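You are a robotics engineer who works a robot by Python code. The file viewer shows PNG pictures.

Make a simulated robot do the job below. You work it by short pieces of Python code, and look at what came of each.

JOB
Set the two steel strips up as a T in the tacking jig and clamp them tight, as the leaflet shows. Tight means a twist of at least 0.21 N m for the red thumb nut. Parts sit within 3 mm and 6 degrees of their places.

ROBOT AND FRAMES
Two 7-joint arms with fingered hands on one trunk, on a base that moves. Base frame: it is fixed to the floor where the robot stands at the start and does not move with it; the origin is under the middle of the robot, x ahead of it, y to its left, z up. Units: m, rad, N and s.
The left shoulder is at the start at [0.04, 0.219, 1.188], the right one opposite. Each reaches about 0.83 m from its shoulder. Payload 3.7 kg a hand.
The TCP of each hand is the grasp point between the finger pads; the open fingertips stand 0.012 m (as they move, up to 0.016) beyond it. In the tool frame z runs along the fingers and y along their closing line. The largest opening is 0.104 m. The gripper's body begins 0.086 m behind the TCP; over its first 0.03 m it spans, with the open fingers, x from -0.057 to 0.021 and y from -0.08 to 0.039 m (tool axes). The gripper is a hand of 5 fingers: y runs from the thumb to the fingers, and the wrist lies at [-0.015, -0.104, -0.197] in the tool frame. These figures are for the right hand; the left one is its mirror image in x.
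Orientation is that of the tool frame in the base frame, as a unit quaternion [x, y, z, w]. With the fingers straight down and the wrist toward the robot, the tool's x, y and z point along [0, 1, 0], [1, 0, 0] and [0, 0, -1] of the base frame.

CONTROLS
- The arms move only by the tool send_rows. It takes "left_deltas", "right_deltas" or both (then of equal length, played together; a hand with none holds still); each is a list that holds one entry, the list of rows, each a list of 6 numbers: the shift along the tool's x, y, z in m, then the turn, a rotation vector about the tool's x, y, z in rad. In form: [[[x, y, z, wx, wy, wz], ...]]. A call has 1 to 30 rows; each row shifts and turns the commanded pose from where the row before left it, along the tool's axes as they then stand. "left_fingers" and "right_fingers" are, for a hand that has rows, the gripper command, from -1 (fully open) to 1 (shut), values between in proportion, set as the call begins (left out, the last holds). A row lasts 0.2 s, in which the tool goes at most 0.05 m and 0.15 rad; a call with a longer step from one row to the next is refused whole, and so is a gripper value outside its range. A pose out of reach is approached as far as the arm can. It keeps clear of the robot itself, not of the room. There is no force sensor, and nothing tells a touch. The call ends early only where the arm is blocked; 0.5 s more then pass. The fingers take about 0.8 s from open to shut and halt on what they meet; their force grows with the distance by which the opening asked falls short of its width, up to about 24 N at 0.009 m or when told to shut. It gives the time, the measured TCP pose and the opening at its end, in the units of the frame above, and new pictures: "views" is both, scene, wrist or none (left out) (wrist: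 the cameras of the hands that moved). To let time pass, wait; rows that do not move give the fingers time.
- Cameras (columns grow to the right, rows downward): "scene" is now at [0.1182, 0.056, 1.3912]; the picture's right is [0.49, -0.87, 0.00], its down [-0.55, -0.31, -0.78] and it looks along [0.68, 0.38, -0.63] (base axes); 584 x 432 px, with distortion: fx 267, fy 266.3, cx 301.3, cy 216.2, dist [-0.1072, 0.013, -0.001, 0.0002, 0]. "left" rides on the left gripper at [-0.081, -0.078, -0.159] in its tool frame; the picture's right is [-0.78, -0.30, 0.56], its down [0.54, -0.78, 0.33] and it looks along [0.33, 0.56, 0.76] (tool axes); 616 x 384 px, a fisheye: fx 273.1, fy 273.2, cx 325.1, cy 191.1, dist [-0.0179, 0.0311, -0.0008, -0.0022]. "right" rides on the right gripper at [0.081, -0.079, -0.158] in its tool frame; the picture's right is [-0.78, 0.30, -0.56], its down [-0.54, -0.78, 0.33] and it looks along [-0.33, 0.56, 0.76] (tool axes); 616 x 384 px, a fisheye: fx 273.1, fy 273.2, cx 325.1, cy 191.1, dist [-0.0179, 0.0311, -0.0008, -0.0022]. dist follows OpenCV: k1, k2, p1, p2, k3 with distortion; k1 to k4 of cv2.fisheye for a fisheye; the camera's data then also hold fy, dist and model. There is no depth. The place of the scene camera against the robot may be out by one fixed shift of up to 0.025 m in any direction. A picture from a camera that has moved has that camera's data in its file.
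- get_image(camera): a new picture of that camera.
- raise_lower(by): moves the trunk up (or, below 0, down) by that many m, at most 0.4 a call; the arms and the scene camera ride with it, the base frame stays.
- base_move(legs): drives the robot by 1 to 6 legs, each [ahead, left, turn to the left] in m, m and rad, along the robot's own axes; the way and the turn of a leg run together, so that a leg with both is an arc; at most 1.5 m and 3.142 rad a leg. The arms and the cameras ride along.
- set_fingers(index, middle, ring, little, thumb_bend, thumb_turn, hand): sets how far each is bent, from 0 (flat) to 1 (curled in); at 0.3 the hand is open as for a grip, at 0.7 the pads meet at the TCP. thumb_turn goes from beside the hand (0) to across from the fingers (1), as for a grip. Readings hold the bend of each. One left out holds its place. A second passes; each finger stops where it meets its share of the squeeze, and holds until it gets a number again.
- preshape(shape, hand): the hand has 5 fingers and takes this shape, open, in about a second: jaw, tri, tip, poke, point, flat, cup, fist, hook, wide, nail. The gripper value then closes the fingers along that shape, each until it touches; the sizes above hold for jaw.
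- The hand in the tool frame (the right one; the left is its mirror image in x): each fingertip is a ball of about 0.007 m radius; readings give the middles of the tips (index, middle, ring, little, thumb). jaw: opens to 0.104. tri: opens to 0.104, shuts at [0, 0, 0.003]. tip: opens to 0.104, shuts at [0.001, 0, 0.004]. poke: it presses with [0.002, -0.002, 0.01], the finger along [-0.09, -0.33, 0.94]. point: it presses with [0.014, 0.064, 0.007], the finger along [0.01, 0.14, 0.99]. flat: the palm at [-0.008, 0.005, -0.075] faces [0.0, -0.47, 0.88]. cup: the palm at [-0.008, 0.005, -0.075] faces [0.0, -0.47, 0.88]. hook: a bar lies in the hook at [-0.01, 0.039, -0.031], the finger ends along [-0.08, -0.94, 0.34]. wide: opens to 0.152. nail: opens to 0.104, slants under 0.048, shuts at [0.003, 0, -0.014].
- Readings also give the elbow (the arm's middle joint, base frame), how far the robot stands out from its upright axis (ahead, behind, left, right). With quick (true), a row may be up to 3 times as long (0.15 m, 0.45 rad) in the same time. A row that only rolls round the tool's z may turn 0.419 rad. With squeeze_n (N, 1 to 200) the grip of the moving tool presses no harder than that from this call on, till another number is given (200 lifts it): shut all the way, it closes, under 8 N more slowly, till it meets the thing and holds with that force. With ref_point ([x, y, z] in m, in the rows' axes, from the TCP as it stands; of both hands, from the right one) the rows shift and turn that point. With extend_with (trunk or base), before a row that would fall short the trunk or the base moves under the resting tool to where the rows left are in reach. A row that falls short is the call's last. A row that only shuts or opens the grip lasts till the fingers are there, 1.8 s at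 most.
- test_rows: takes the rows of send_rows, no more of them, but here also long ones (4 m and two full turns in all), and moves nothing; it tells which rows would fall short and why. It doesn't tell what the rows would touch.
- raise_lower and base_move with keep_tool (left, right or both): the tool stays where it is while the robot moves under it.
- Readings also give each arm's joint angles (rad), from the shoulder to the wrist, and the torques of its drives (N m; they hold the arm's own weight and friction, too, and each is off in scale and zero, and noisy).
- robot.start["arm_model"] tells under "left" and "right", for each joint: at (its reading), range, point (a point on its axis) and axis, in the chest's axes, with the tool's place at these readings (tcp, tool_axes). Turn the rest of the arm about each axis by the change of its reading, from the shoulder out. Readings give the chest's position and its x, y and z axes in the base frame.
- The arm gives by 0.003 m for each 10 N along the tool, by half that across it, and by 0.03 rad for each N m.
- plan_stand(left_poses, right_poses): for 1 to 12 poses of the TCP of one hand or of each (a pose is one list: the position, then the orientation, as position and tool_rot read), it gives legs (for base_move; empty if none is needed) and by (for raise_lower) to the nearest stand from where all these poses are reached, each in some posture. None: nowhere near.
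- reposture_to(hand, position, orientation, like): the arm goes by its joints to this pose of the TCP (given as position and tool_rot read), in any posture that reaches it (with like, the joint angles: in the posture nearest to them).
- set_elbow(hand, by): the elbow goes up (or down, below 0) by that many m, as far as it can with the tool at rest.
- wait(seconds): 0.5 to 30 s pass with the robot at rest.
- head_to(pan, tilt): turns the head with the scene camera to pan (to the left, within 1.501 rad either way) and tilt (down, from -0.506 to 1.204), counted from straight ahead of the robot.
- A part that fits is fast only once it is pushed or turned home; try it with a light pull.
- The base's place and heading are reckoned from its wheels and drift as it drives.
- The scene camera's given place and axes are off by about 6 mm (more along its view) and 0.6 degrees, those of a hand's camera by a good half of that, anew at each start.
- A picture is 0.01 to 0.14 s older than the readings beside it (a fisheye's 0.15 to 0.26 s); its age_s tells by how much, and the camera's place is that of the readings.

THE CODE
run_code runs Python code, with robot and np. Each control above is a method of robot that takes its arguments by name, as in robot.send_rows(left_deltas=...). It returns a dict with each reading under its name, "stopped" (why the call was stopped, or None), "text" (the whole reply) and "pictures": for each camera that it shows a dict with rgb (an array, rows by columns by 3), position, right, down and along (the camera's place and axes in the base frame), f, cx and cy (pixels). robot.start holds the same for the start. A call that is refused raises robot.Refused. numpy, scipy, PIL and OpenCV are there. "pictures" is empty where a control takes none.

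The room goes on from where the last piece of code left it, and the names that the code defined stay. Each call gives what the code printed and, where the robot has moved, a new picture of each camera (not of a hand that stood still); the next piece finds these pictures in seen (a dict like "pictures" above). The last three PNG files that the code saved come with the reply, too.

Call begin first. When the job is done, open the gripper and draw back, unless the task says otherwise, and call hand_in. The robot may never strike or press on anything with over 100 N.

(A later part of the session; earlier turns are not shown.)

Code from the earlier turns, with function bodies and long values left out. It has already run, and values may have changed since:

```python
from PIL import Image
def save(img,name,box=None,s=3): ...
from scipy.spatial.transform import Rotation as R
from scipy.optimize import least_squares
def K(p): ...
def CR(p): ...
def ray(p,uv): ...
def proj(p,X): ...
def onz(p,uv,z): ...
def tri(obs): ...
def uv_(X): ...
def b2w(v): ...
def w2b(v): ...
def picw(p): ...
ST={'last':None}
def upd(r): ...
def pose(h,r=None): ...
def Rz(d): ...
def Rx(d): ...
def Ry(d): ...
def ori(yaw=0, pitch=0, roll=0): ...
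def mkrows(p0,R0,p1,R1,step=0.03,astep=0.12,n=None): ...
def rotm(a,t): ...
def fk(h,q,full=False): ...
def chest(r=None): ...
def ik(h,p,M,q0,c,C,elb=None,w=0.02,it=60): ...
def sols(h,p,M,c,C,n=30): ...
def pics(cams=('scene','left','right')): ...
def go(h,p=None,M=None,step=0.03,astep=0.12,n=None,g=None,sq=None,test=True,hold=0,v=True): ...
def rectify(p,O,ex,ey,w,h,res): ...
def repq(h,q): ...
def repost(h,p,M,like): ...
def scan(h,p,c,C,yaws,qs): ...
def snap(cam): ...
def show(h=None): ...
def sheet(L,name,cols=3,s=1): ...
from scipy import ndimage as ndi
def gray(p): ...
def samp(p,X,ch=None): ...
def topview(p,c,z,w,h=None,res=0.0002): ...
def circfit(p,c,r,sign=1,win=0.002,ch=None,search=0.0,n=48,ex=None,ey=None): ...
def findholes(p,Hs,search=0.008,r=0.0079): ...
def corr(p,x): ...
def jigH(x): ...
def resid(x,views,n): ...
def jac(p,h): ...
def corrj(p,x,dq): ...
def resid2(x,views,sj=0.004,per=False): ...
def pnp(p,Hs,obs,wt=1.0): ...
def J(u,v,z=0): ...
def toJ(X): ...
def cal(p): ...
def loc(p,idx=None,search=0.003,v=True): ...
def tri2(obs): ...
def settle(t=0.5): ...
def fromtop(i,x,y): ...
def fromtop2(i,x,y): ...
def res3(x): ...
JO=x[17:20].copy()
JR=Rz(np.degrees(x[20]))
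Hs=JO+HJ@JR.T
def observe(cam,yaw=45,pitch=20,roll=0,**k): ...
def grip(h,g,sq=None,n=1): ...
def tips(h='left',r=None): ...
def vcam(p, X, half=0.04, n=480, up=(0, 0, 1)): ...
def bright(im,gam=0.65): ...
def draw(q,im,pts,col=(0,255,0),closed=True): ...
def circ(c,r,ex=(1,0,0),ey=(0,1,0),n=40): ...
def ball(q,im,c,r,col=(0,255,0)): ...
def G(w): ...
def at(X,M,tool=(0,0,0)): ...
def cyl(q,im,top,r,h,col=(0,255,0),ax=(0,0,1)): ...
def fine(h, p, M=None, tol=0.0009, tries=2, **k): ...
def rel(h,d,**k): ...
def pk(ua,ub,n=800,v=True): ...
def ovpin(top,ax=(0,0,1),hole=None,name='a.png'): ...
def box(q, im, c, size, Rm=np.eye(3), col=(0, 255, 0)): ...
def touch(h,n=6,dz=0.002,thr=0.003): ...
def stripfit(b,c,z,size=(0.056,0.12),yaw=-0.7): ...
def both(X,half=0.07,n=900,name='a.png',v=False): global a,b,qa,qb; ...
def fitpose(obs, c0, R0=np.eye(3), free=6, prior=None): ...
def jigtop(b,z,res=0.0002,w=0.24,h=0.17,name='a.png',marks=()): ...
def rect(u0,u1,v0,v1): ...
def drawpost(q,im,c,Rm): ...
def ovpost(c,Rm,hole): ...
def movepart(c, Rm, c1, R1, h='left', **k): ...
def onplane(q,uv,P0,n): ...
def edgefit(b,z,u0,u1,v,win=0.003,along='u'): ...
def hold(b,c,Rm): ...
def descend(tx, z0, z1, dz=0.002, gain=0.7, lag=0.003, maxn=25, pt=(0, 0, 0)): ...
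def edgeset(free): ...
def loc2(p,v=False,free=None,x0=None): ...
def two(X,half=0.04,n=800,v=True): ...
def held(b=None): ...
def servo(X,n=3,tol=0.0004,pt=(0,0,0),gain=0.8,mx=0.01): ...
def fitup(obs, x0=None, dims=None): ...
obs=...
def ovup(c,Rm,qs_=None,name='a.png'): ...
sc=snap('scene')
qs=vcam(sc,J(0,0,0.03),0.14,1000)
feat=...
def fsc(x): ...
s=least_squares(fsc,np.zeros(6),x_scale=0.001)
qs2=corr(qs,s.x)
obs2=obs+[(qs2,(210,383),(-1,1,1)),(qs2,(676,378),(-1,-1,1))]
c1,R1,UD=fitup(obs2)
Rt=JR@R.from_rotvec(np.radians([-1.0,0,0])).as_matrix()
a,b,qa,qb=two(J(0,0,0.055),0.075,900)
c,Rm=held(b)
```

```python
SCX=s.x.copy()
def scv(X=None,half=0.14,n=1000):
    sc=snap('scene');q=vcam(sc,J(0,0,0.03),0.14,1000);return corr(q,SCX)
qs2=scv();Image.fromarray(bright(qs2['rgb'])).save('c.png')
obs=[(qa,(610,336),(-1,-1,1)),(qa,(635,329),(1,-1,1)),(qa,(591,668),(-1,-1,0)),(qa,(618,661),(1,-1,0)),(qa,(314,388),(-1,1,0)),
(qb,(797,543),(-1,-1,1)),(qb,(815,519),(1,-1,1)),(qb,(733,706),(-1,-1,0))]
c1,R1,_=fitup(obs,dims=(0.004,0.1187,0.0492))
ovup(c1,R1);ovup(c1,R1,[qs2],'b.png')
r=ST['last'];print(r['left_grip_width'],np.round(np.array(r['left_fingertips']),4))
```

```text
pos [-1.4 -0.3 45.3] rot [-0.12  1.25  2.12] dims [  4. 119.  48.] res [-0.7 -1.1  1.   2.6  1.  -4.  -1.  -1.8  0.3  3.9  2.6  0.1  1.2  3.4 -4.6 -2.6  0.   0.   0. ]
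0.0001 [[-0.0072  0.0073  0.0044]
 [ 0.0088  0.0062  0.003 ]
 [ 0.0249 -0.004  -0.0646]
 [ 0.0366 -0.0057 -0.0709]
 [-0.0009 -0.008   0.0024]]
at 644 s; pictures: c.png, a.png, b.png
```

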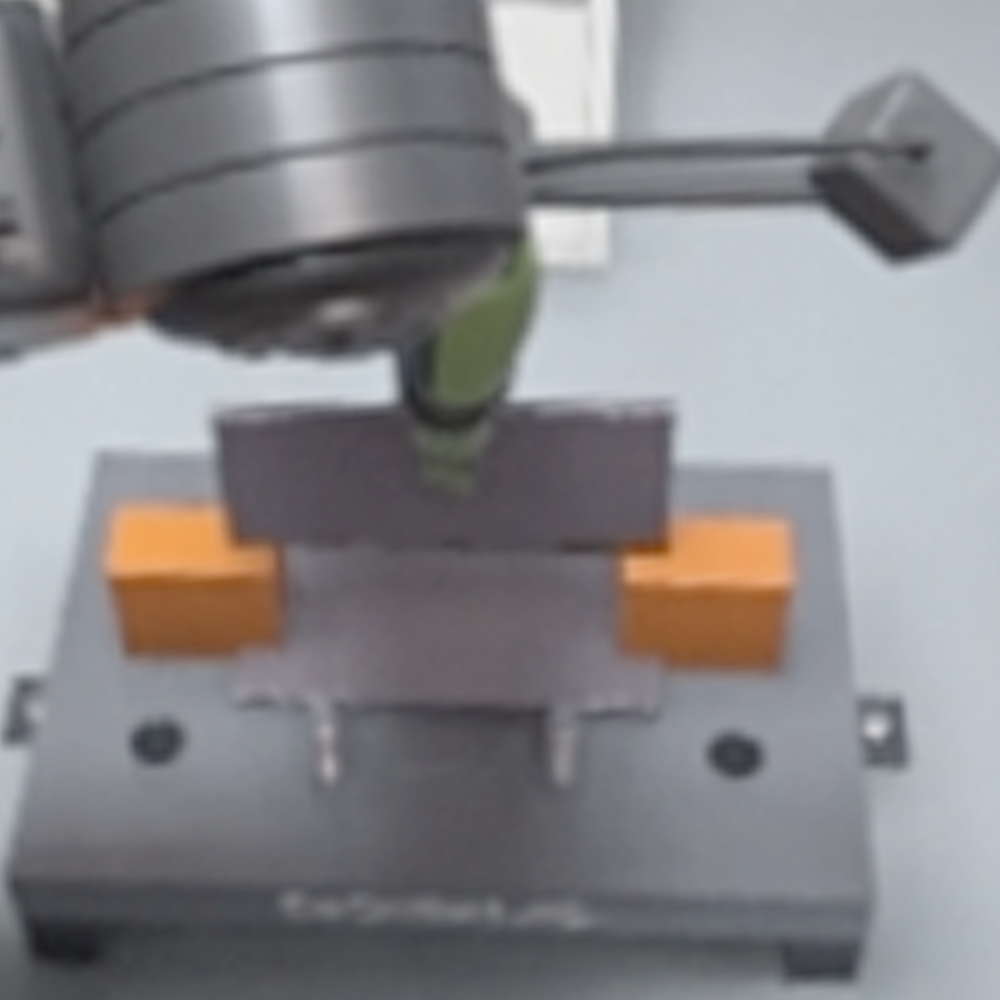

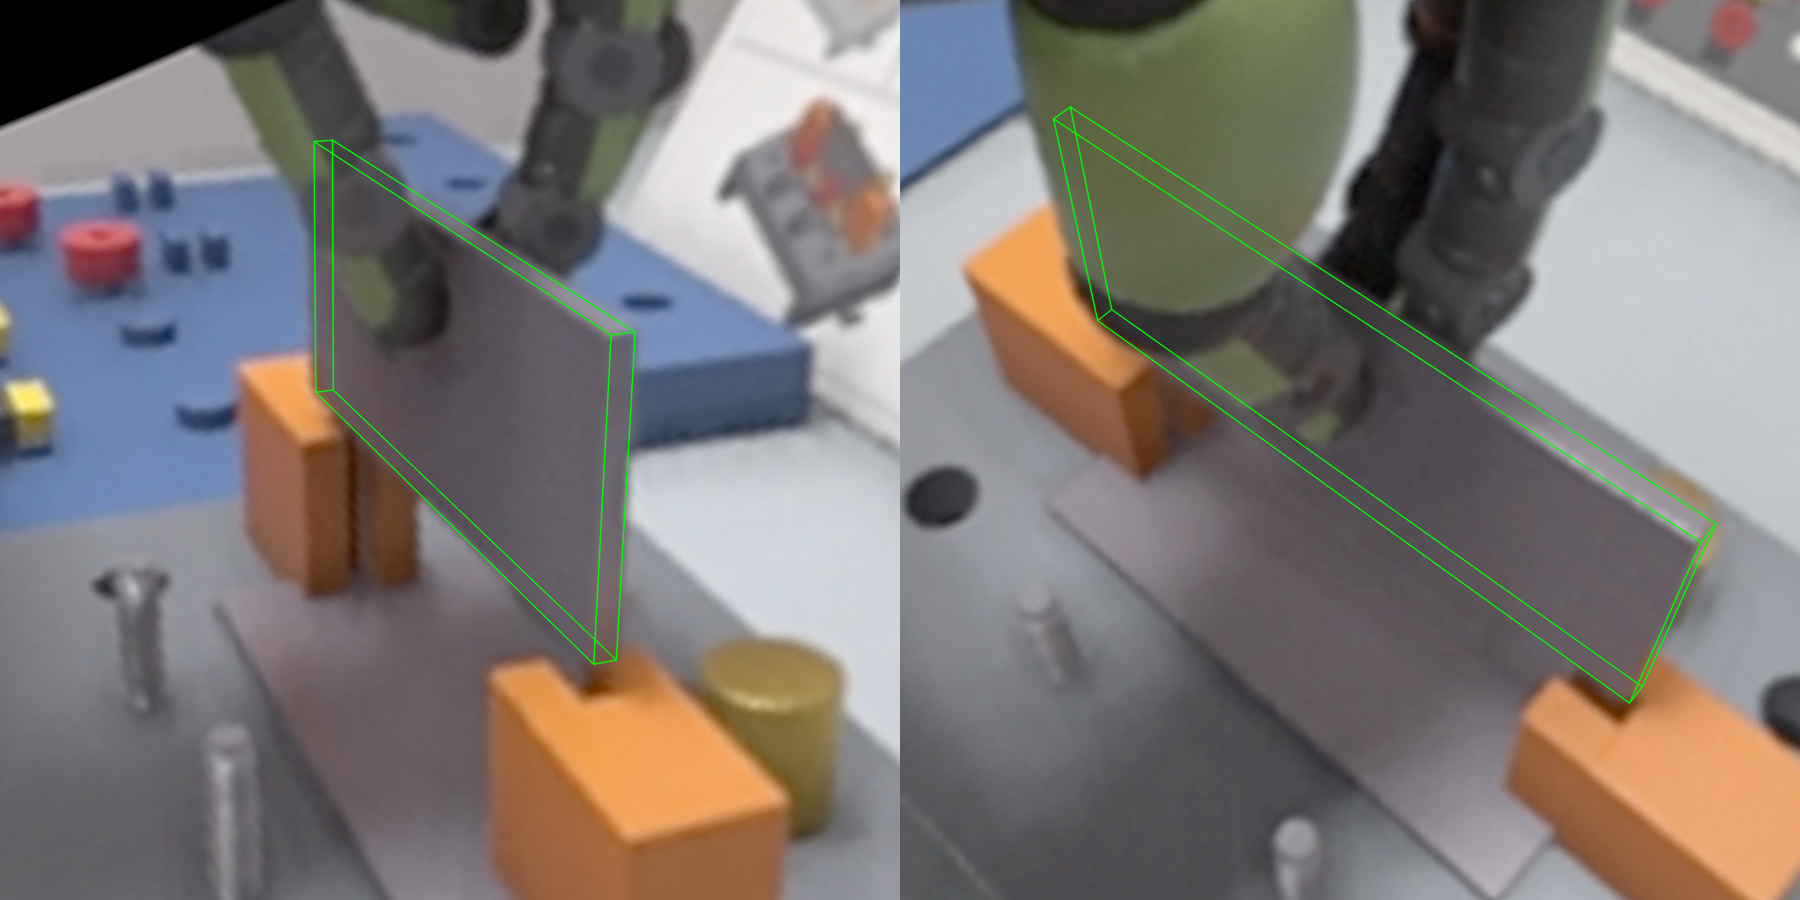

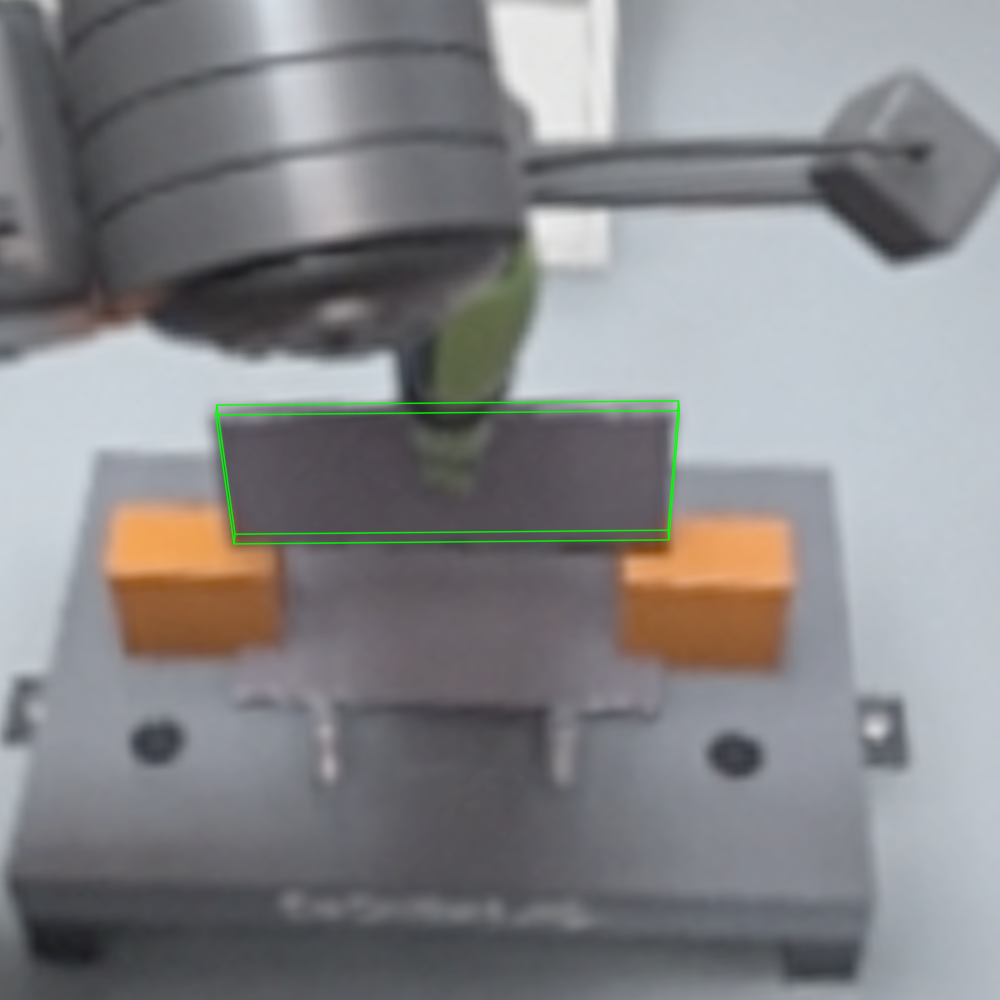

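```python
UD=np.array([0.004,0.119,0.0495])
hold(b,c1,R1)
Rt=JR@R.from_rotvec(np.radians([-0.1,0.3,0])).as_matrix()
movepart(c1,R1,J(0,-0.0003,0.0445),Rt,step=0.004,astep=0.015);settle()
servo((0,-0.0003,0.0425),n=3)
def upview():
    global a,b,qa,qb,qL,qR,qRb,qs2
    a,b,qa,qb=two(J(0,0,0.055),0.075,900,v=False)
    c,Rm=held(b);print(np.round(toJ(c)*1000,1),np.round(np.degrees(R.from_matrix(JR.T@Rm).as_rotvec()),2))
    ovup(c,Rm)
    qL=vcam(a,J(0,0.055,0.04),0.022,600);qR=vcam(a,J(0,-0.055,0.04),0.022,600);qRb=vcam(b,J(0,-0.055,0.04),0.022,600)
    ims=[bright(q['rgb']) for q in(qL,qR,qRb)];im2=[]
    for q in (qL,qR,qRb):
        im=bright(q['rgb']);box(q,im,c+Rm@[0,0,UD[2]],UD,Rm)
        for s_ in(1,-1): draw(q,im,[J(-.003,s_*.0477,.04),J(-.003,s_*.0605,.04),J(.003,s_*.0605,.04),J(.003,s_*.0477,.04)],(0,255,255),False)
        im2.append(im)
    sheet(ims+im2,'b.png',3)
    return c,Rm
c,Rm=upview()
```

```text
l p [ 0.6992 -0.1979  0.9889] err [3.3 0.9 0.5] [-0.   0.2  0.1] w 0.0001 q [ 1.16  0.7  -1.1   2.09  0.64 -1.78  1.33] elb [0.56 0.1  1.09]
servo [ 0.  -0.5 42.6]
[-0.  -0.5 42.6] [0.12 0.44 0.07]
at 646 s; pictures: scene, a.png, b.png
```

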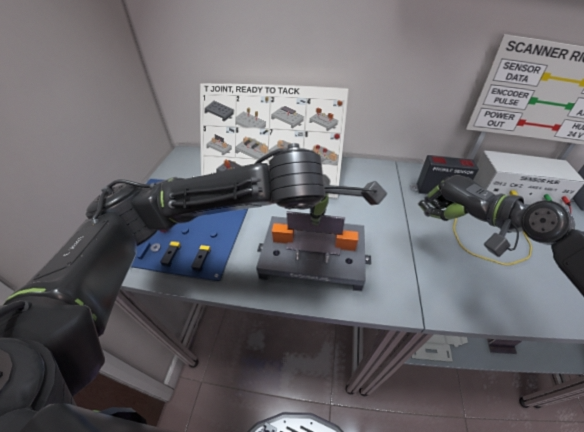

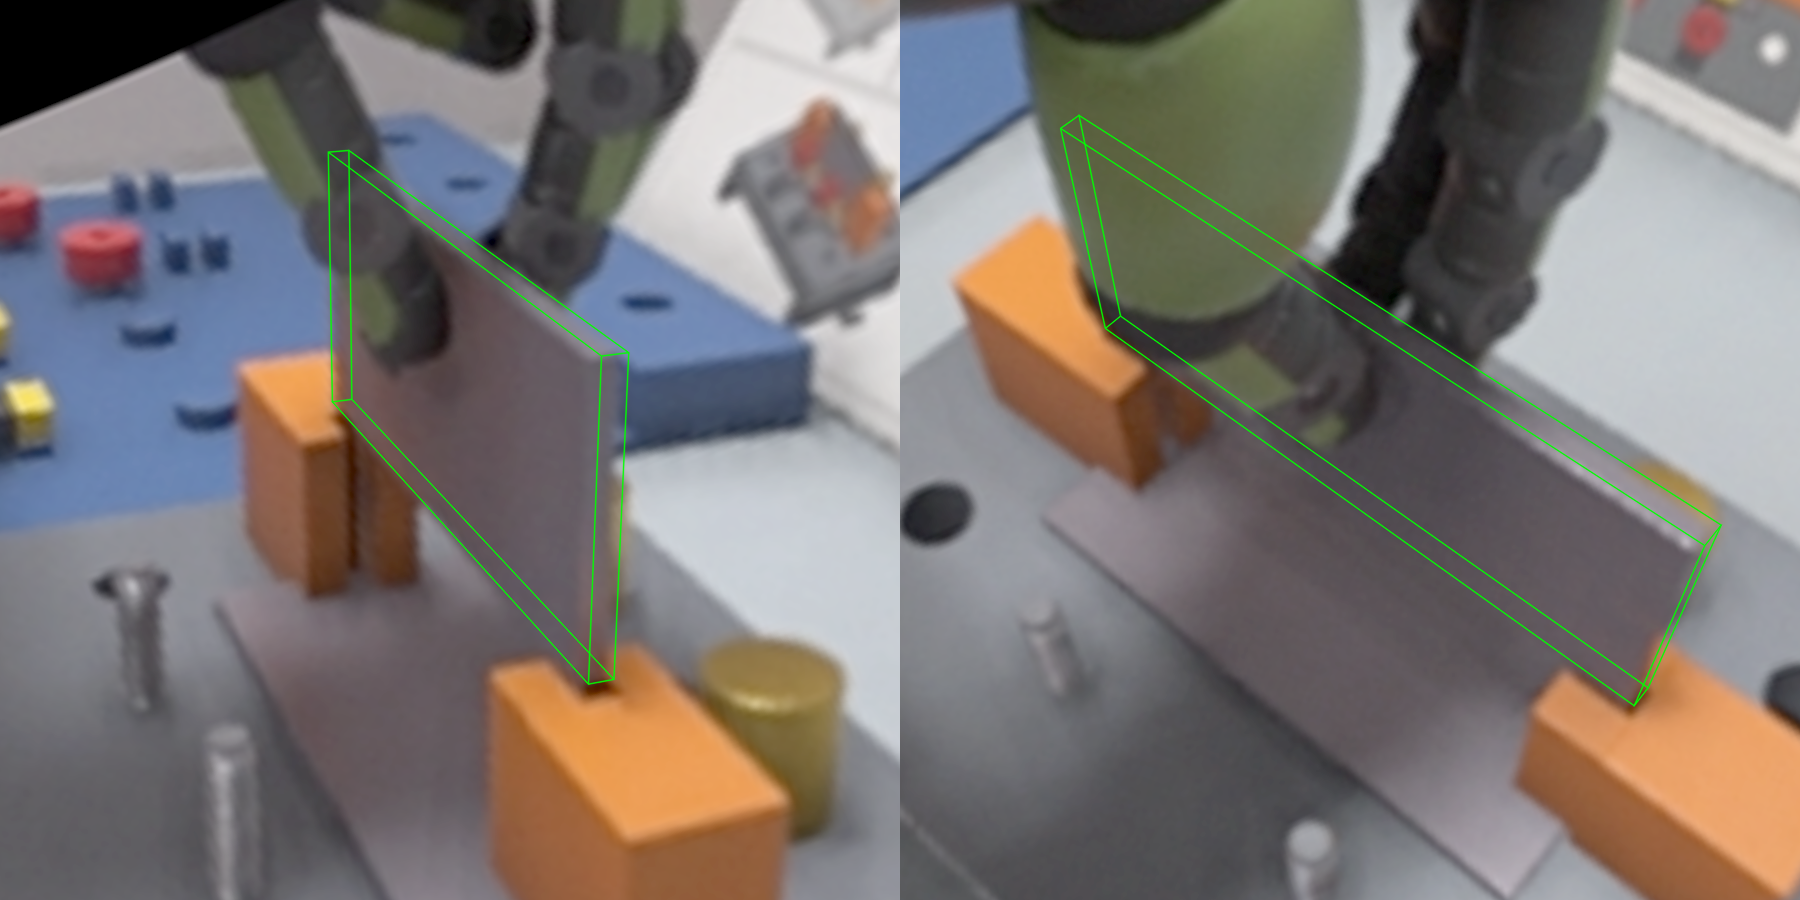

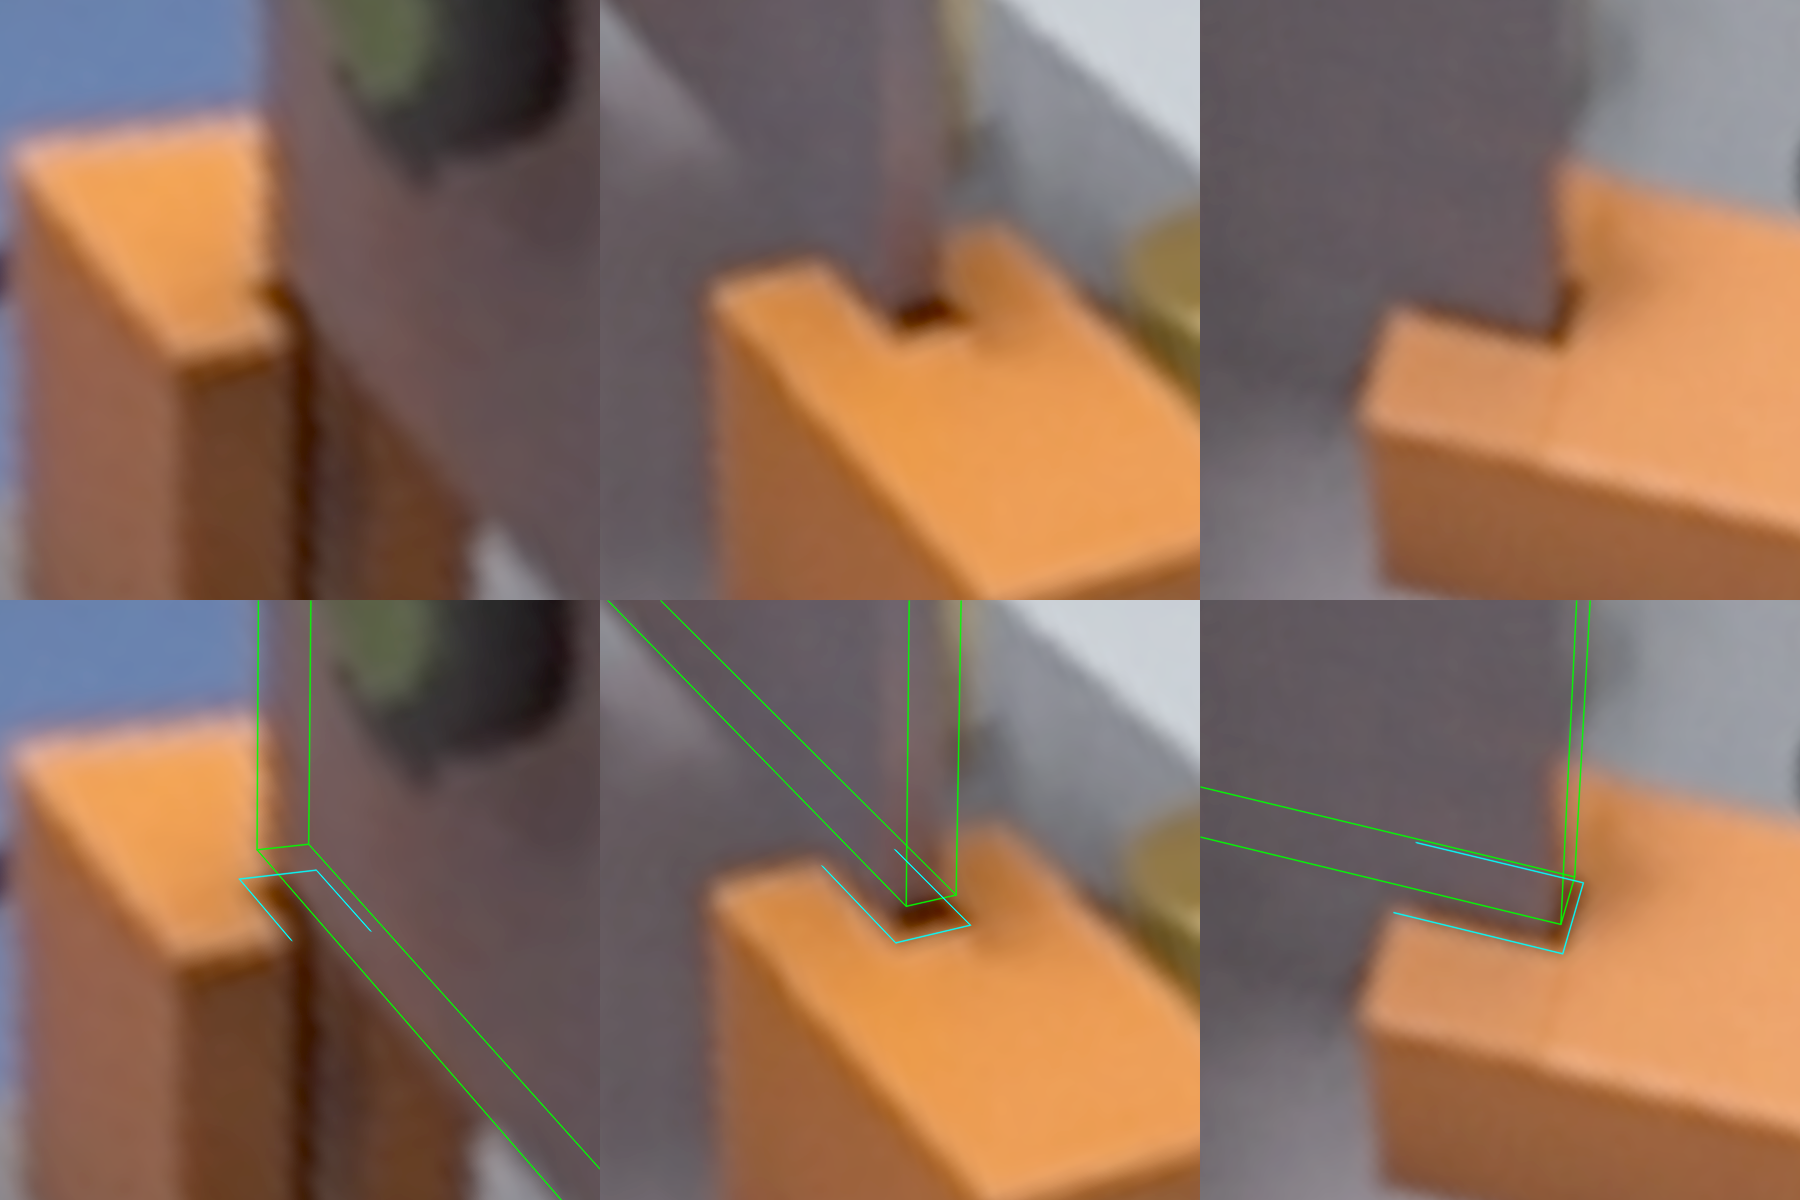

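```python
c1=J(*(toJ(c)+[-0.0004,0.0,0]));R1=JR@R.from_rotvec(np.radians([0.1,0.3,-0.9])).as_matrix()
hold(b,c1,R1)
Rt=JR@R.from_rotvec(np.radians([0.9,0.2,0])).as_matrix()
movepart(c1,R1,J(0,0.0,0.0425),Rt,step=0.004,astep=0.008);settle()
servo((0,0.0,0.0420),n=2)
c,Rm=upview()
```

```text
l p [ 0.7003 -0.1992  0.9875] err [4.4 0.1 0.7] [-0.2  0.  -0.2] w 0.0001 q [ 1.16  0.69 -1.11  2.09  0.63 -1.8   1.33] elb [0.56 0.1  1.09]
servo [-0.2  0.3 41.5]
[-0.2  0.3 41.5] [ 0.69 -0.02 -0.36]
at 649 s; pictures: scene, a.png, b.png
```

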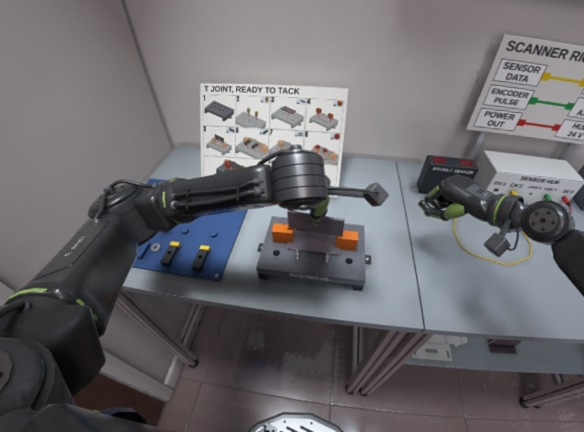

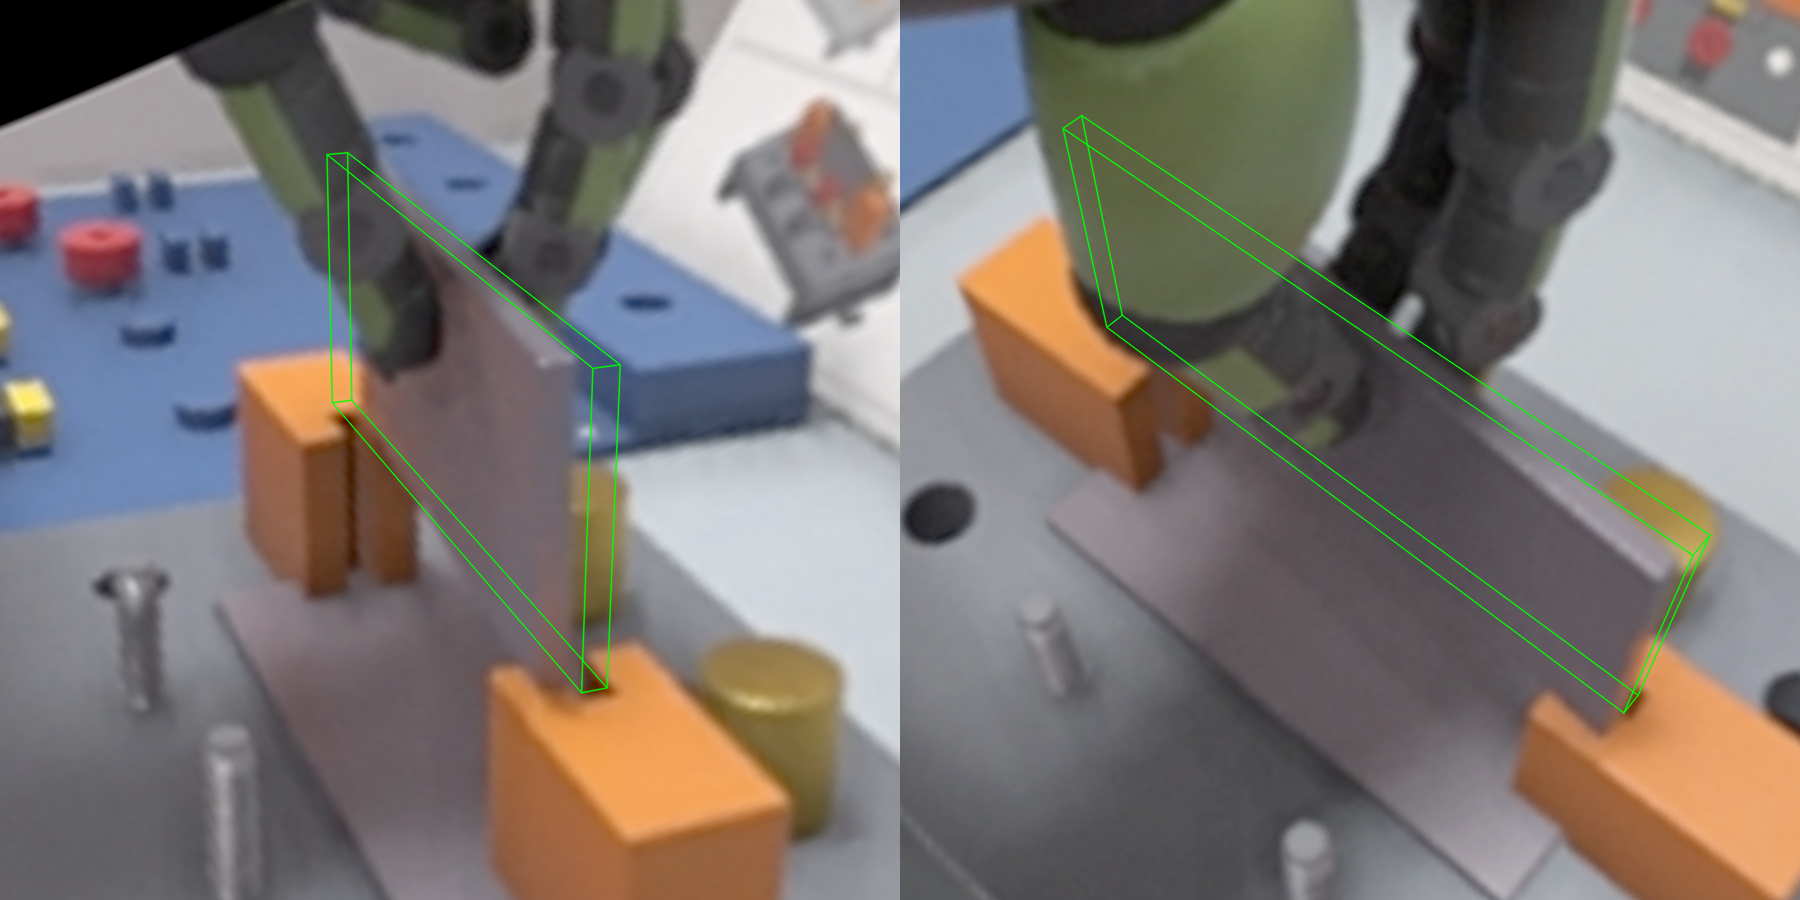

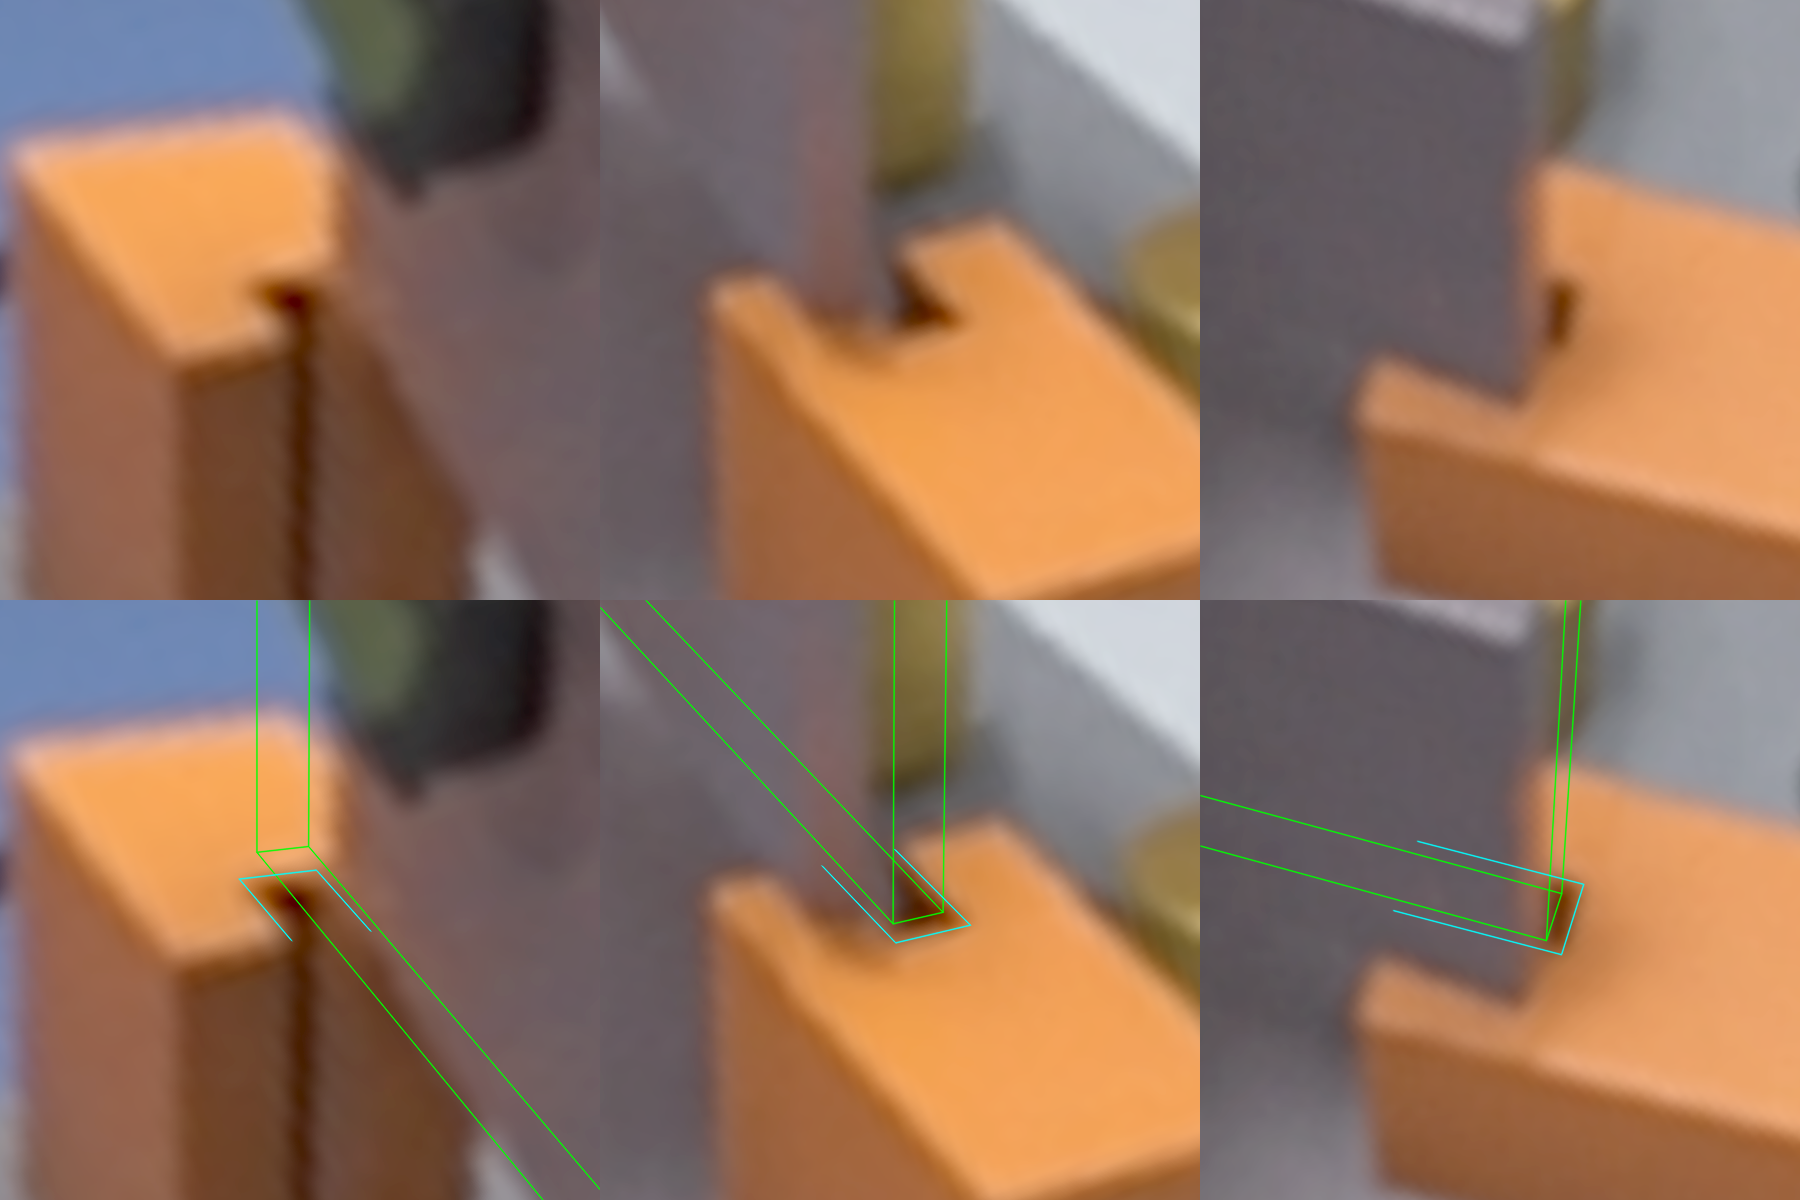

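```python
r=ST['last'];print(r['text'])
rel('left',[0,0,0.003],v=False,test=False)
def topyaw(b,c):
    # bright top face position (u) of strip at two v places, left camera
    z=toJ(c)[2]+UD[2];out=[]
    for v0,v1 in((-0.034,-0.024),(-0.054,-0.044)):
        vs=np.linspace(v0,v1,20);us=np.arange(-0.012,0.012,0.0001)
        X=np.stack([np.repeat(us[None],len(vs),0),np.repeat(vs[:,None],len(us),1),np.full((len(vs),len(us)),z)],-1)
        V=samp(b,JO+X@JR.T).mean(0);g=ndi.gaussian_filter1d(V,4,order=1);out.append(us[g[:150].argmax()]*1000)
    return np.round(out,1)
ims=[]
for i in range(4):
    r=upd(robot.wait(seconds=1.0));b=loc2(snap('left'));c,Rm=held(b)
    print(np.round(np.array(r['left_fingertips'])[[0,1,4]].ravel()*1000,1),r['left_grip_width'],topyaw(b,c))
    ims.append(jigtop(b,toJ(c)[2]+UD[2],res=0.0002,w=0.16,h=0.05,name=None,marks=[rect(-.002,.002,-.0595,.0595)]))
sheet(ims,'a.png',2)
```

```text
t: 649.2
left_position: [0.7215, 0.0835, 0.9859]
left_tool_rot: [0.573, 0.819, 0.036, 0.015]
left_grip_width: 0.0001
left_shape: tri
left_bend: [0.7, 0.7, 1.0, 1.0, 0.69, 1.0]
left_fingertips: [[-0.0107, 0.0049, 0.0041], [0.0078, 0.006, 0.0039], [0.0249, -0.004, -0.0646], [0.0366, -0.0057, -0.0709], [0.0004, -0.0082, 0.0031]]
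left_joint angles: [1.155, 0.693, -1.114, 2.091, 0.628, -1.796, 1.335]
left_joint torques: [15.28, 0.52, 6.5, 2.06, -1.22, 0.24, 0.07]
left_elbow: [0.4813, 0.3076, 1.091]
right_position: [0.8668, -0.1163, 0.9826]
right_tool_rot: [0.229, 0.939, 0.25, 0.062]
right_grip_width: 0.0
right_shape: fist
right_bend: [1.0, 1.0, 1.0, 1.0, 0.85, 0.84]
right_fingertips: [[0.0063, -0.0048, -0.0576], [-0.0102, -0.0066, -0.057], [-0.025, -0.0102, -0.0633], [-0.0365, -0.0097, -0.0673], [0.0207, 0.019, -0.0197]]
right_joint angles: [1.154, 0.618, -1.162, 1.396, 1.737, -0.574, -0.581]
right_joint torques: [15.37, 1.95, 6.48, 2.75, 0.4, 0.98, 0.03]
right_elbow: [0.5704, -0.485, 1.0835]
trunk travel left (down, up): [-0.424, 0.047]
robot x, y, heading: [0.2424, -0.1285, 0.093]
stands out: [0.662, 0.326, 0.481, 0.465]
chest position: [0.2482, -0.125, 1.1859]
chest axes: [[0.9953, 0.0963, -0.0031], [-0.0963, 0.9954, -0.0001], [0.003, 0.0004, 1.0]]
head pan, tilt: [0.421, 0.799]
[-9.   6.4  4.2  8.   7.1  2.2 -0.9 -8.3  2.9] 0.0003 [ 0.9 -5.4]
[-9.   6.4  4.2  8.   7.1  2.2 -0.9 -8.3  2.9] 0.0003 [ 1.3 -4.7]
[-9.   6.4  4.2  8.   7.1  2.2 -0.9 -8.3  2.9] 0.0003 [-3.8 -4.7]
[-9.   6.4  4.2  8.   7.1  2.2 -0.9 -8.3  2.9] 0.0003 [ 1.2 -4.7]
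at 654 s; pictures: scene, left, a.png
```

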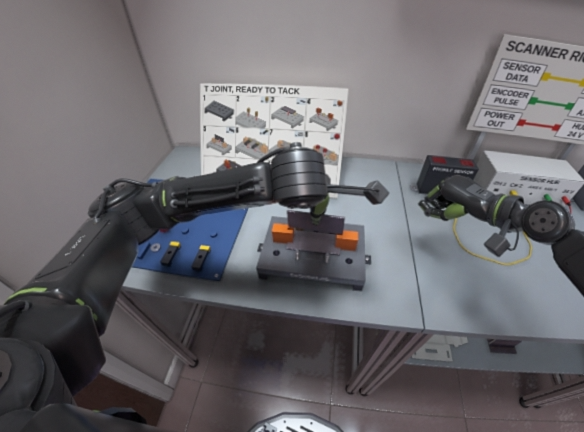

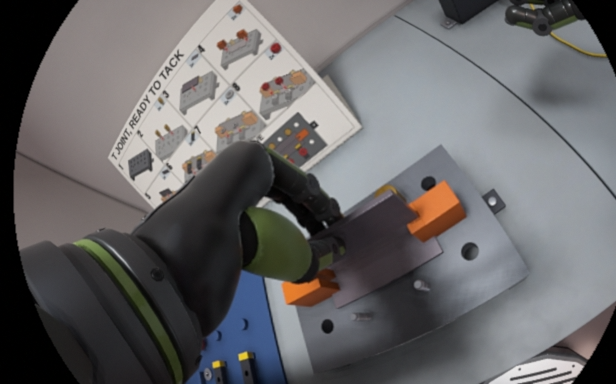

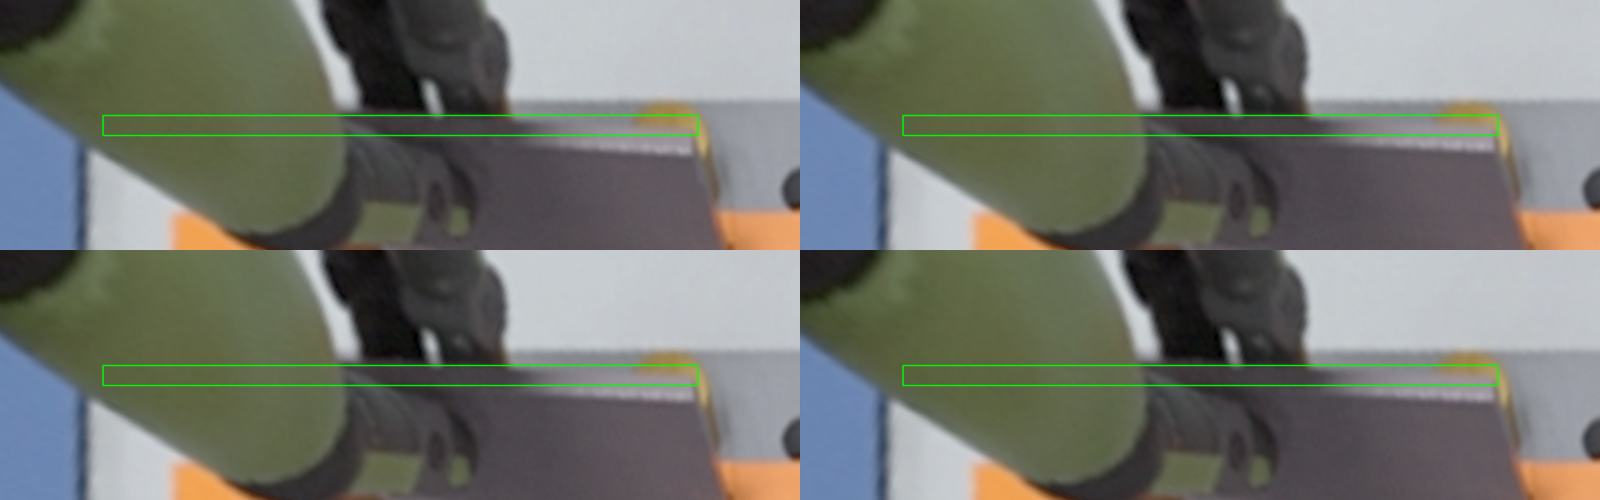

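```python
grip('left',1,sq=200,n=4)
ims=[]
for d in [(0,0,0.001),(0.001,0,0),(0,0.001,0),(-0.001,-0.001,0),(0,0,0.001),(0,0,-0.002)]:
    rel('left',d,v=False,test=False);r=settle();b=loc2(snap('left'));c,Rm=held(b)
    print(np.round(np.array(r['left_fingertips'])[[0,1,4]].ravel()*1000,1),r['left_bend'],np.round(toJ(c)*1000,1),topyaw(b,c))
    cj=toJ(c)
    ims.append(jigtop(b,cj[2]+UD[2],res=0.0002,w=0.16,h=0.05,name=None,marks=[rect(cj[0]-.002,cj[0]+.002,cj[1]-.0595,cj[1]+.0595)]))
sheet(ims,'a.png',2)
```

```text
[-9.5  5.6  3.8  9.5  6.3  3.1 -2.  -8.8  3.2] [0.7, 0.71, 1.0, 1.0, 0.69, 1.0] [ 0.6  0.2 46.4] [-0.6  0.6]
[-10.1   6.3   4.1   9.5   6.3   3.1  -2.   -8.8   3.2] [0.7, 0.71, 1.0, 1.0, 0.69, 1.0] [ 1.8 -0.  46.4] [-1.3 -1.1]
[-8.6  6.2  3.3  9.5  6.3  3.1 -2.  -8.8  3.2] [0.69, 0.71, 1.0, 1.0, 0.7, 1.0] [ 1.2  0.9 46.8] [-1.  -0.6]
[-12.    2.9   2.4  14.7   6.3   3.    1.9  -9.    3. ] [0.71, 0.7, 1.0, 1.0, 0.69, 1.0] [ 0.2  0.2 46.6] [ -8.9 -11.4]
[-5.   4.2  3.2  6.6  7.2  4.4  3.2 -8.2  1.6] [0.71, 0.7, 1.0, 1.0, 0.69, 1.0] [ 0.6 -0.1 47.8] [2.9 2.9]
[-4.6  6.3  4.7 10.9  3.3  2.1 -2.8 -8.7  2.4] [0.69, 0.71, 1.0, 1.0, 0.7, 1.0] [ 0.2 -0.4 44.7] [  2.9 -10.3]
at 661 s; pictures: scene, a.png
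```

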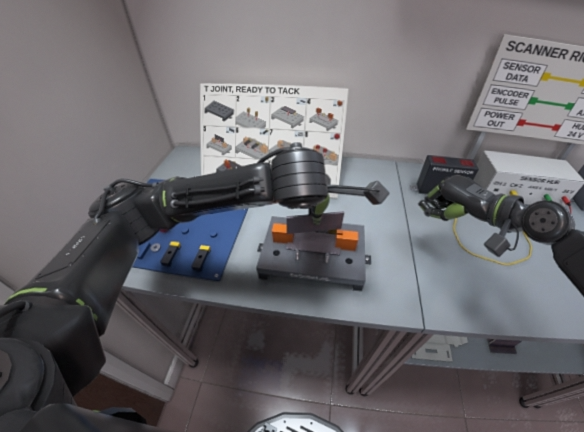

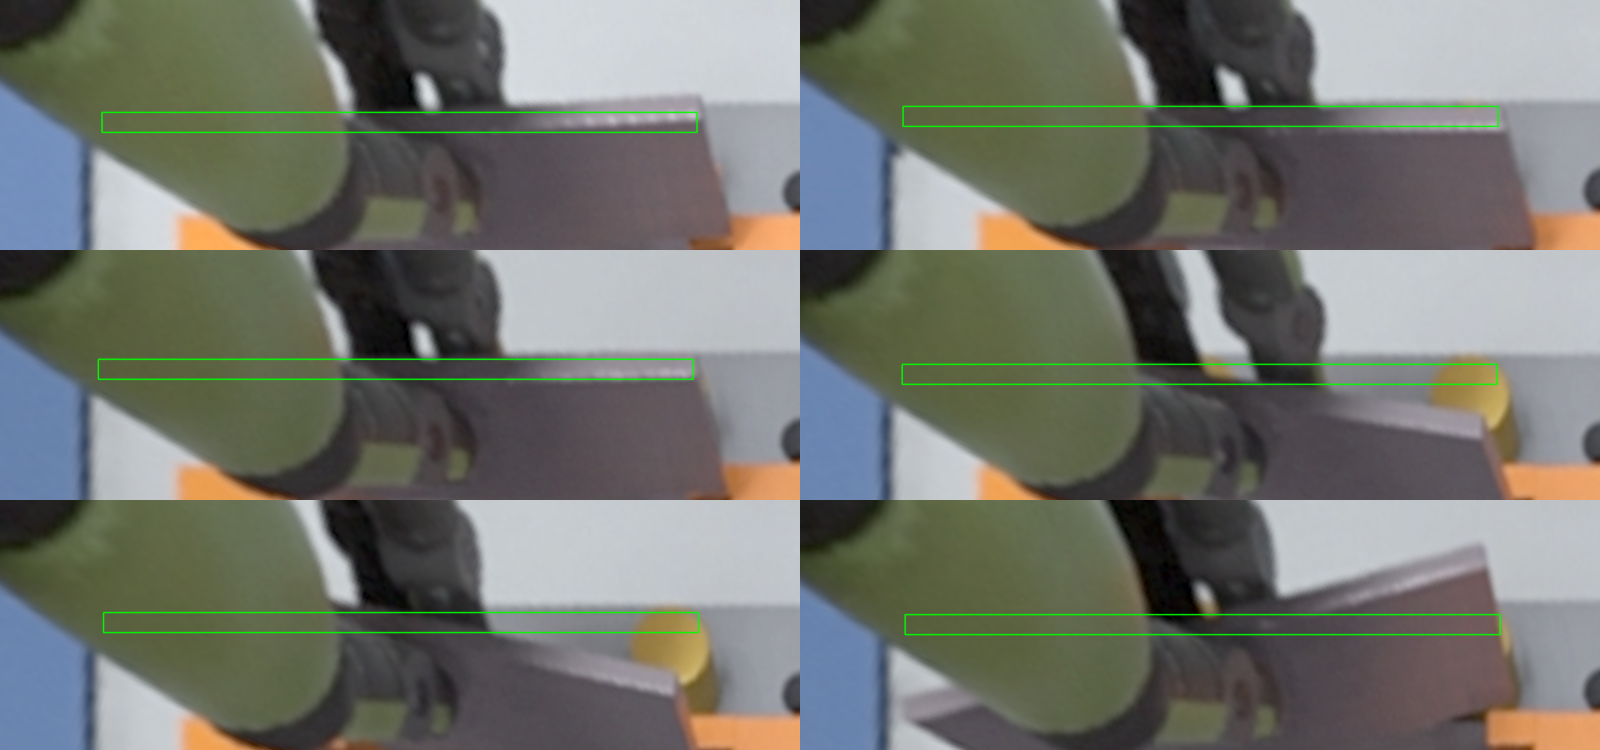

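```python
grip('left',1,sq=11,n=2)
rel('left',[0,0,0.004],v=False,test=False)
ims=[]
for d in [(0,0,0.0),(0.001,0,0),(0,0.001,0),(-0.001,-0.001,0)]:
    rel('left',np.array(d)+1e-6,v=False,test=False);r=settle();b=loc2(snap('left'));c,Rm=held(b)
    print(np.round(np.array(r['left_fingertips'])[[0,1,4]].ravel()*1000,1),r['left_grip_width'],np.round(toJ(c)*1000,1),topyaw(b,c))
    cj=toJ(c)
    ims.append(jigtop(b,cj[2]+UD[2],res=0.0002,w=0.16,h=0.05,name=None,marks=[rect(cj[0]-.002,cj[0]+.002,cj[1]-.0595,cj[1]+.0595)]))
c,Rm=upview()
sheet(ims,'b.png',2)
```

```text
[-9.7  5.8  3.9  8.8  6.7  4.1 -1.8 -9.1  2.9] 0.0002 [ 0.1  0.6 49.3] [ 2.9 -5. ]
[-9.7  5.8  3.9  8.8  6.7  4.1 -1.8 -9.1  2.9] 0.0002 [ 0.4  0.1 49.4] [ 2.9 -4.7]
[-7.9  5.6  3.9  8.8  6.7  4.1 -1.8 -9.1  2.9] 0.0003 [ 1.7  0.9 49.4] [ 2.9 -3.5]
[-9.2  5.8  4.   8.8  6.7  4.1 -1.8 -9.1  2.9] 0.0002 [-0.2  0.1 48.7] [ 2.9 -4.8]
[-0.2  0.2 48.6] [ 0.68  0.05 -0.33]
at 667 s; pictures: scene, left, a.png, b.png
```

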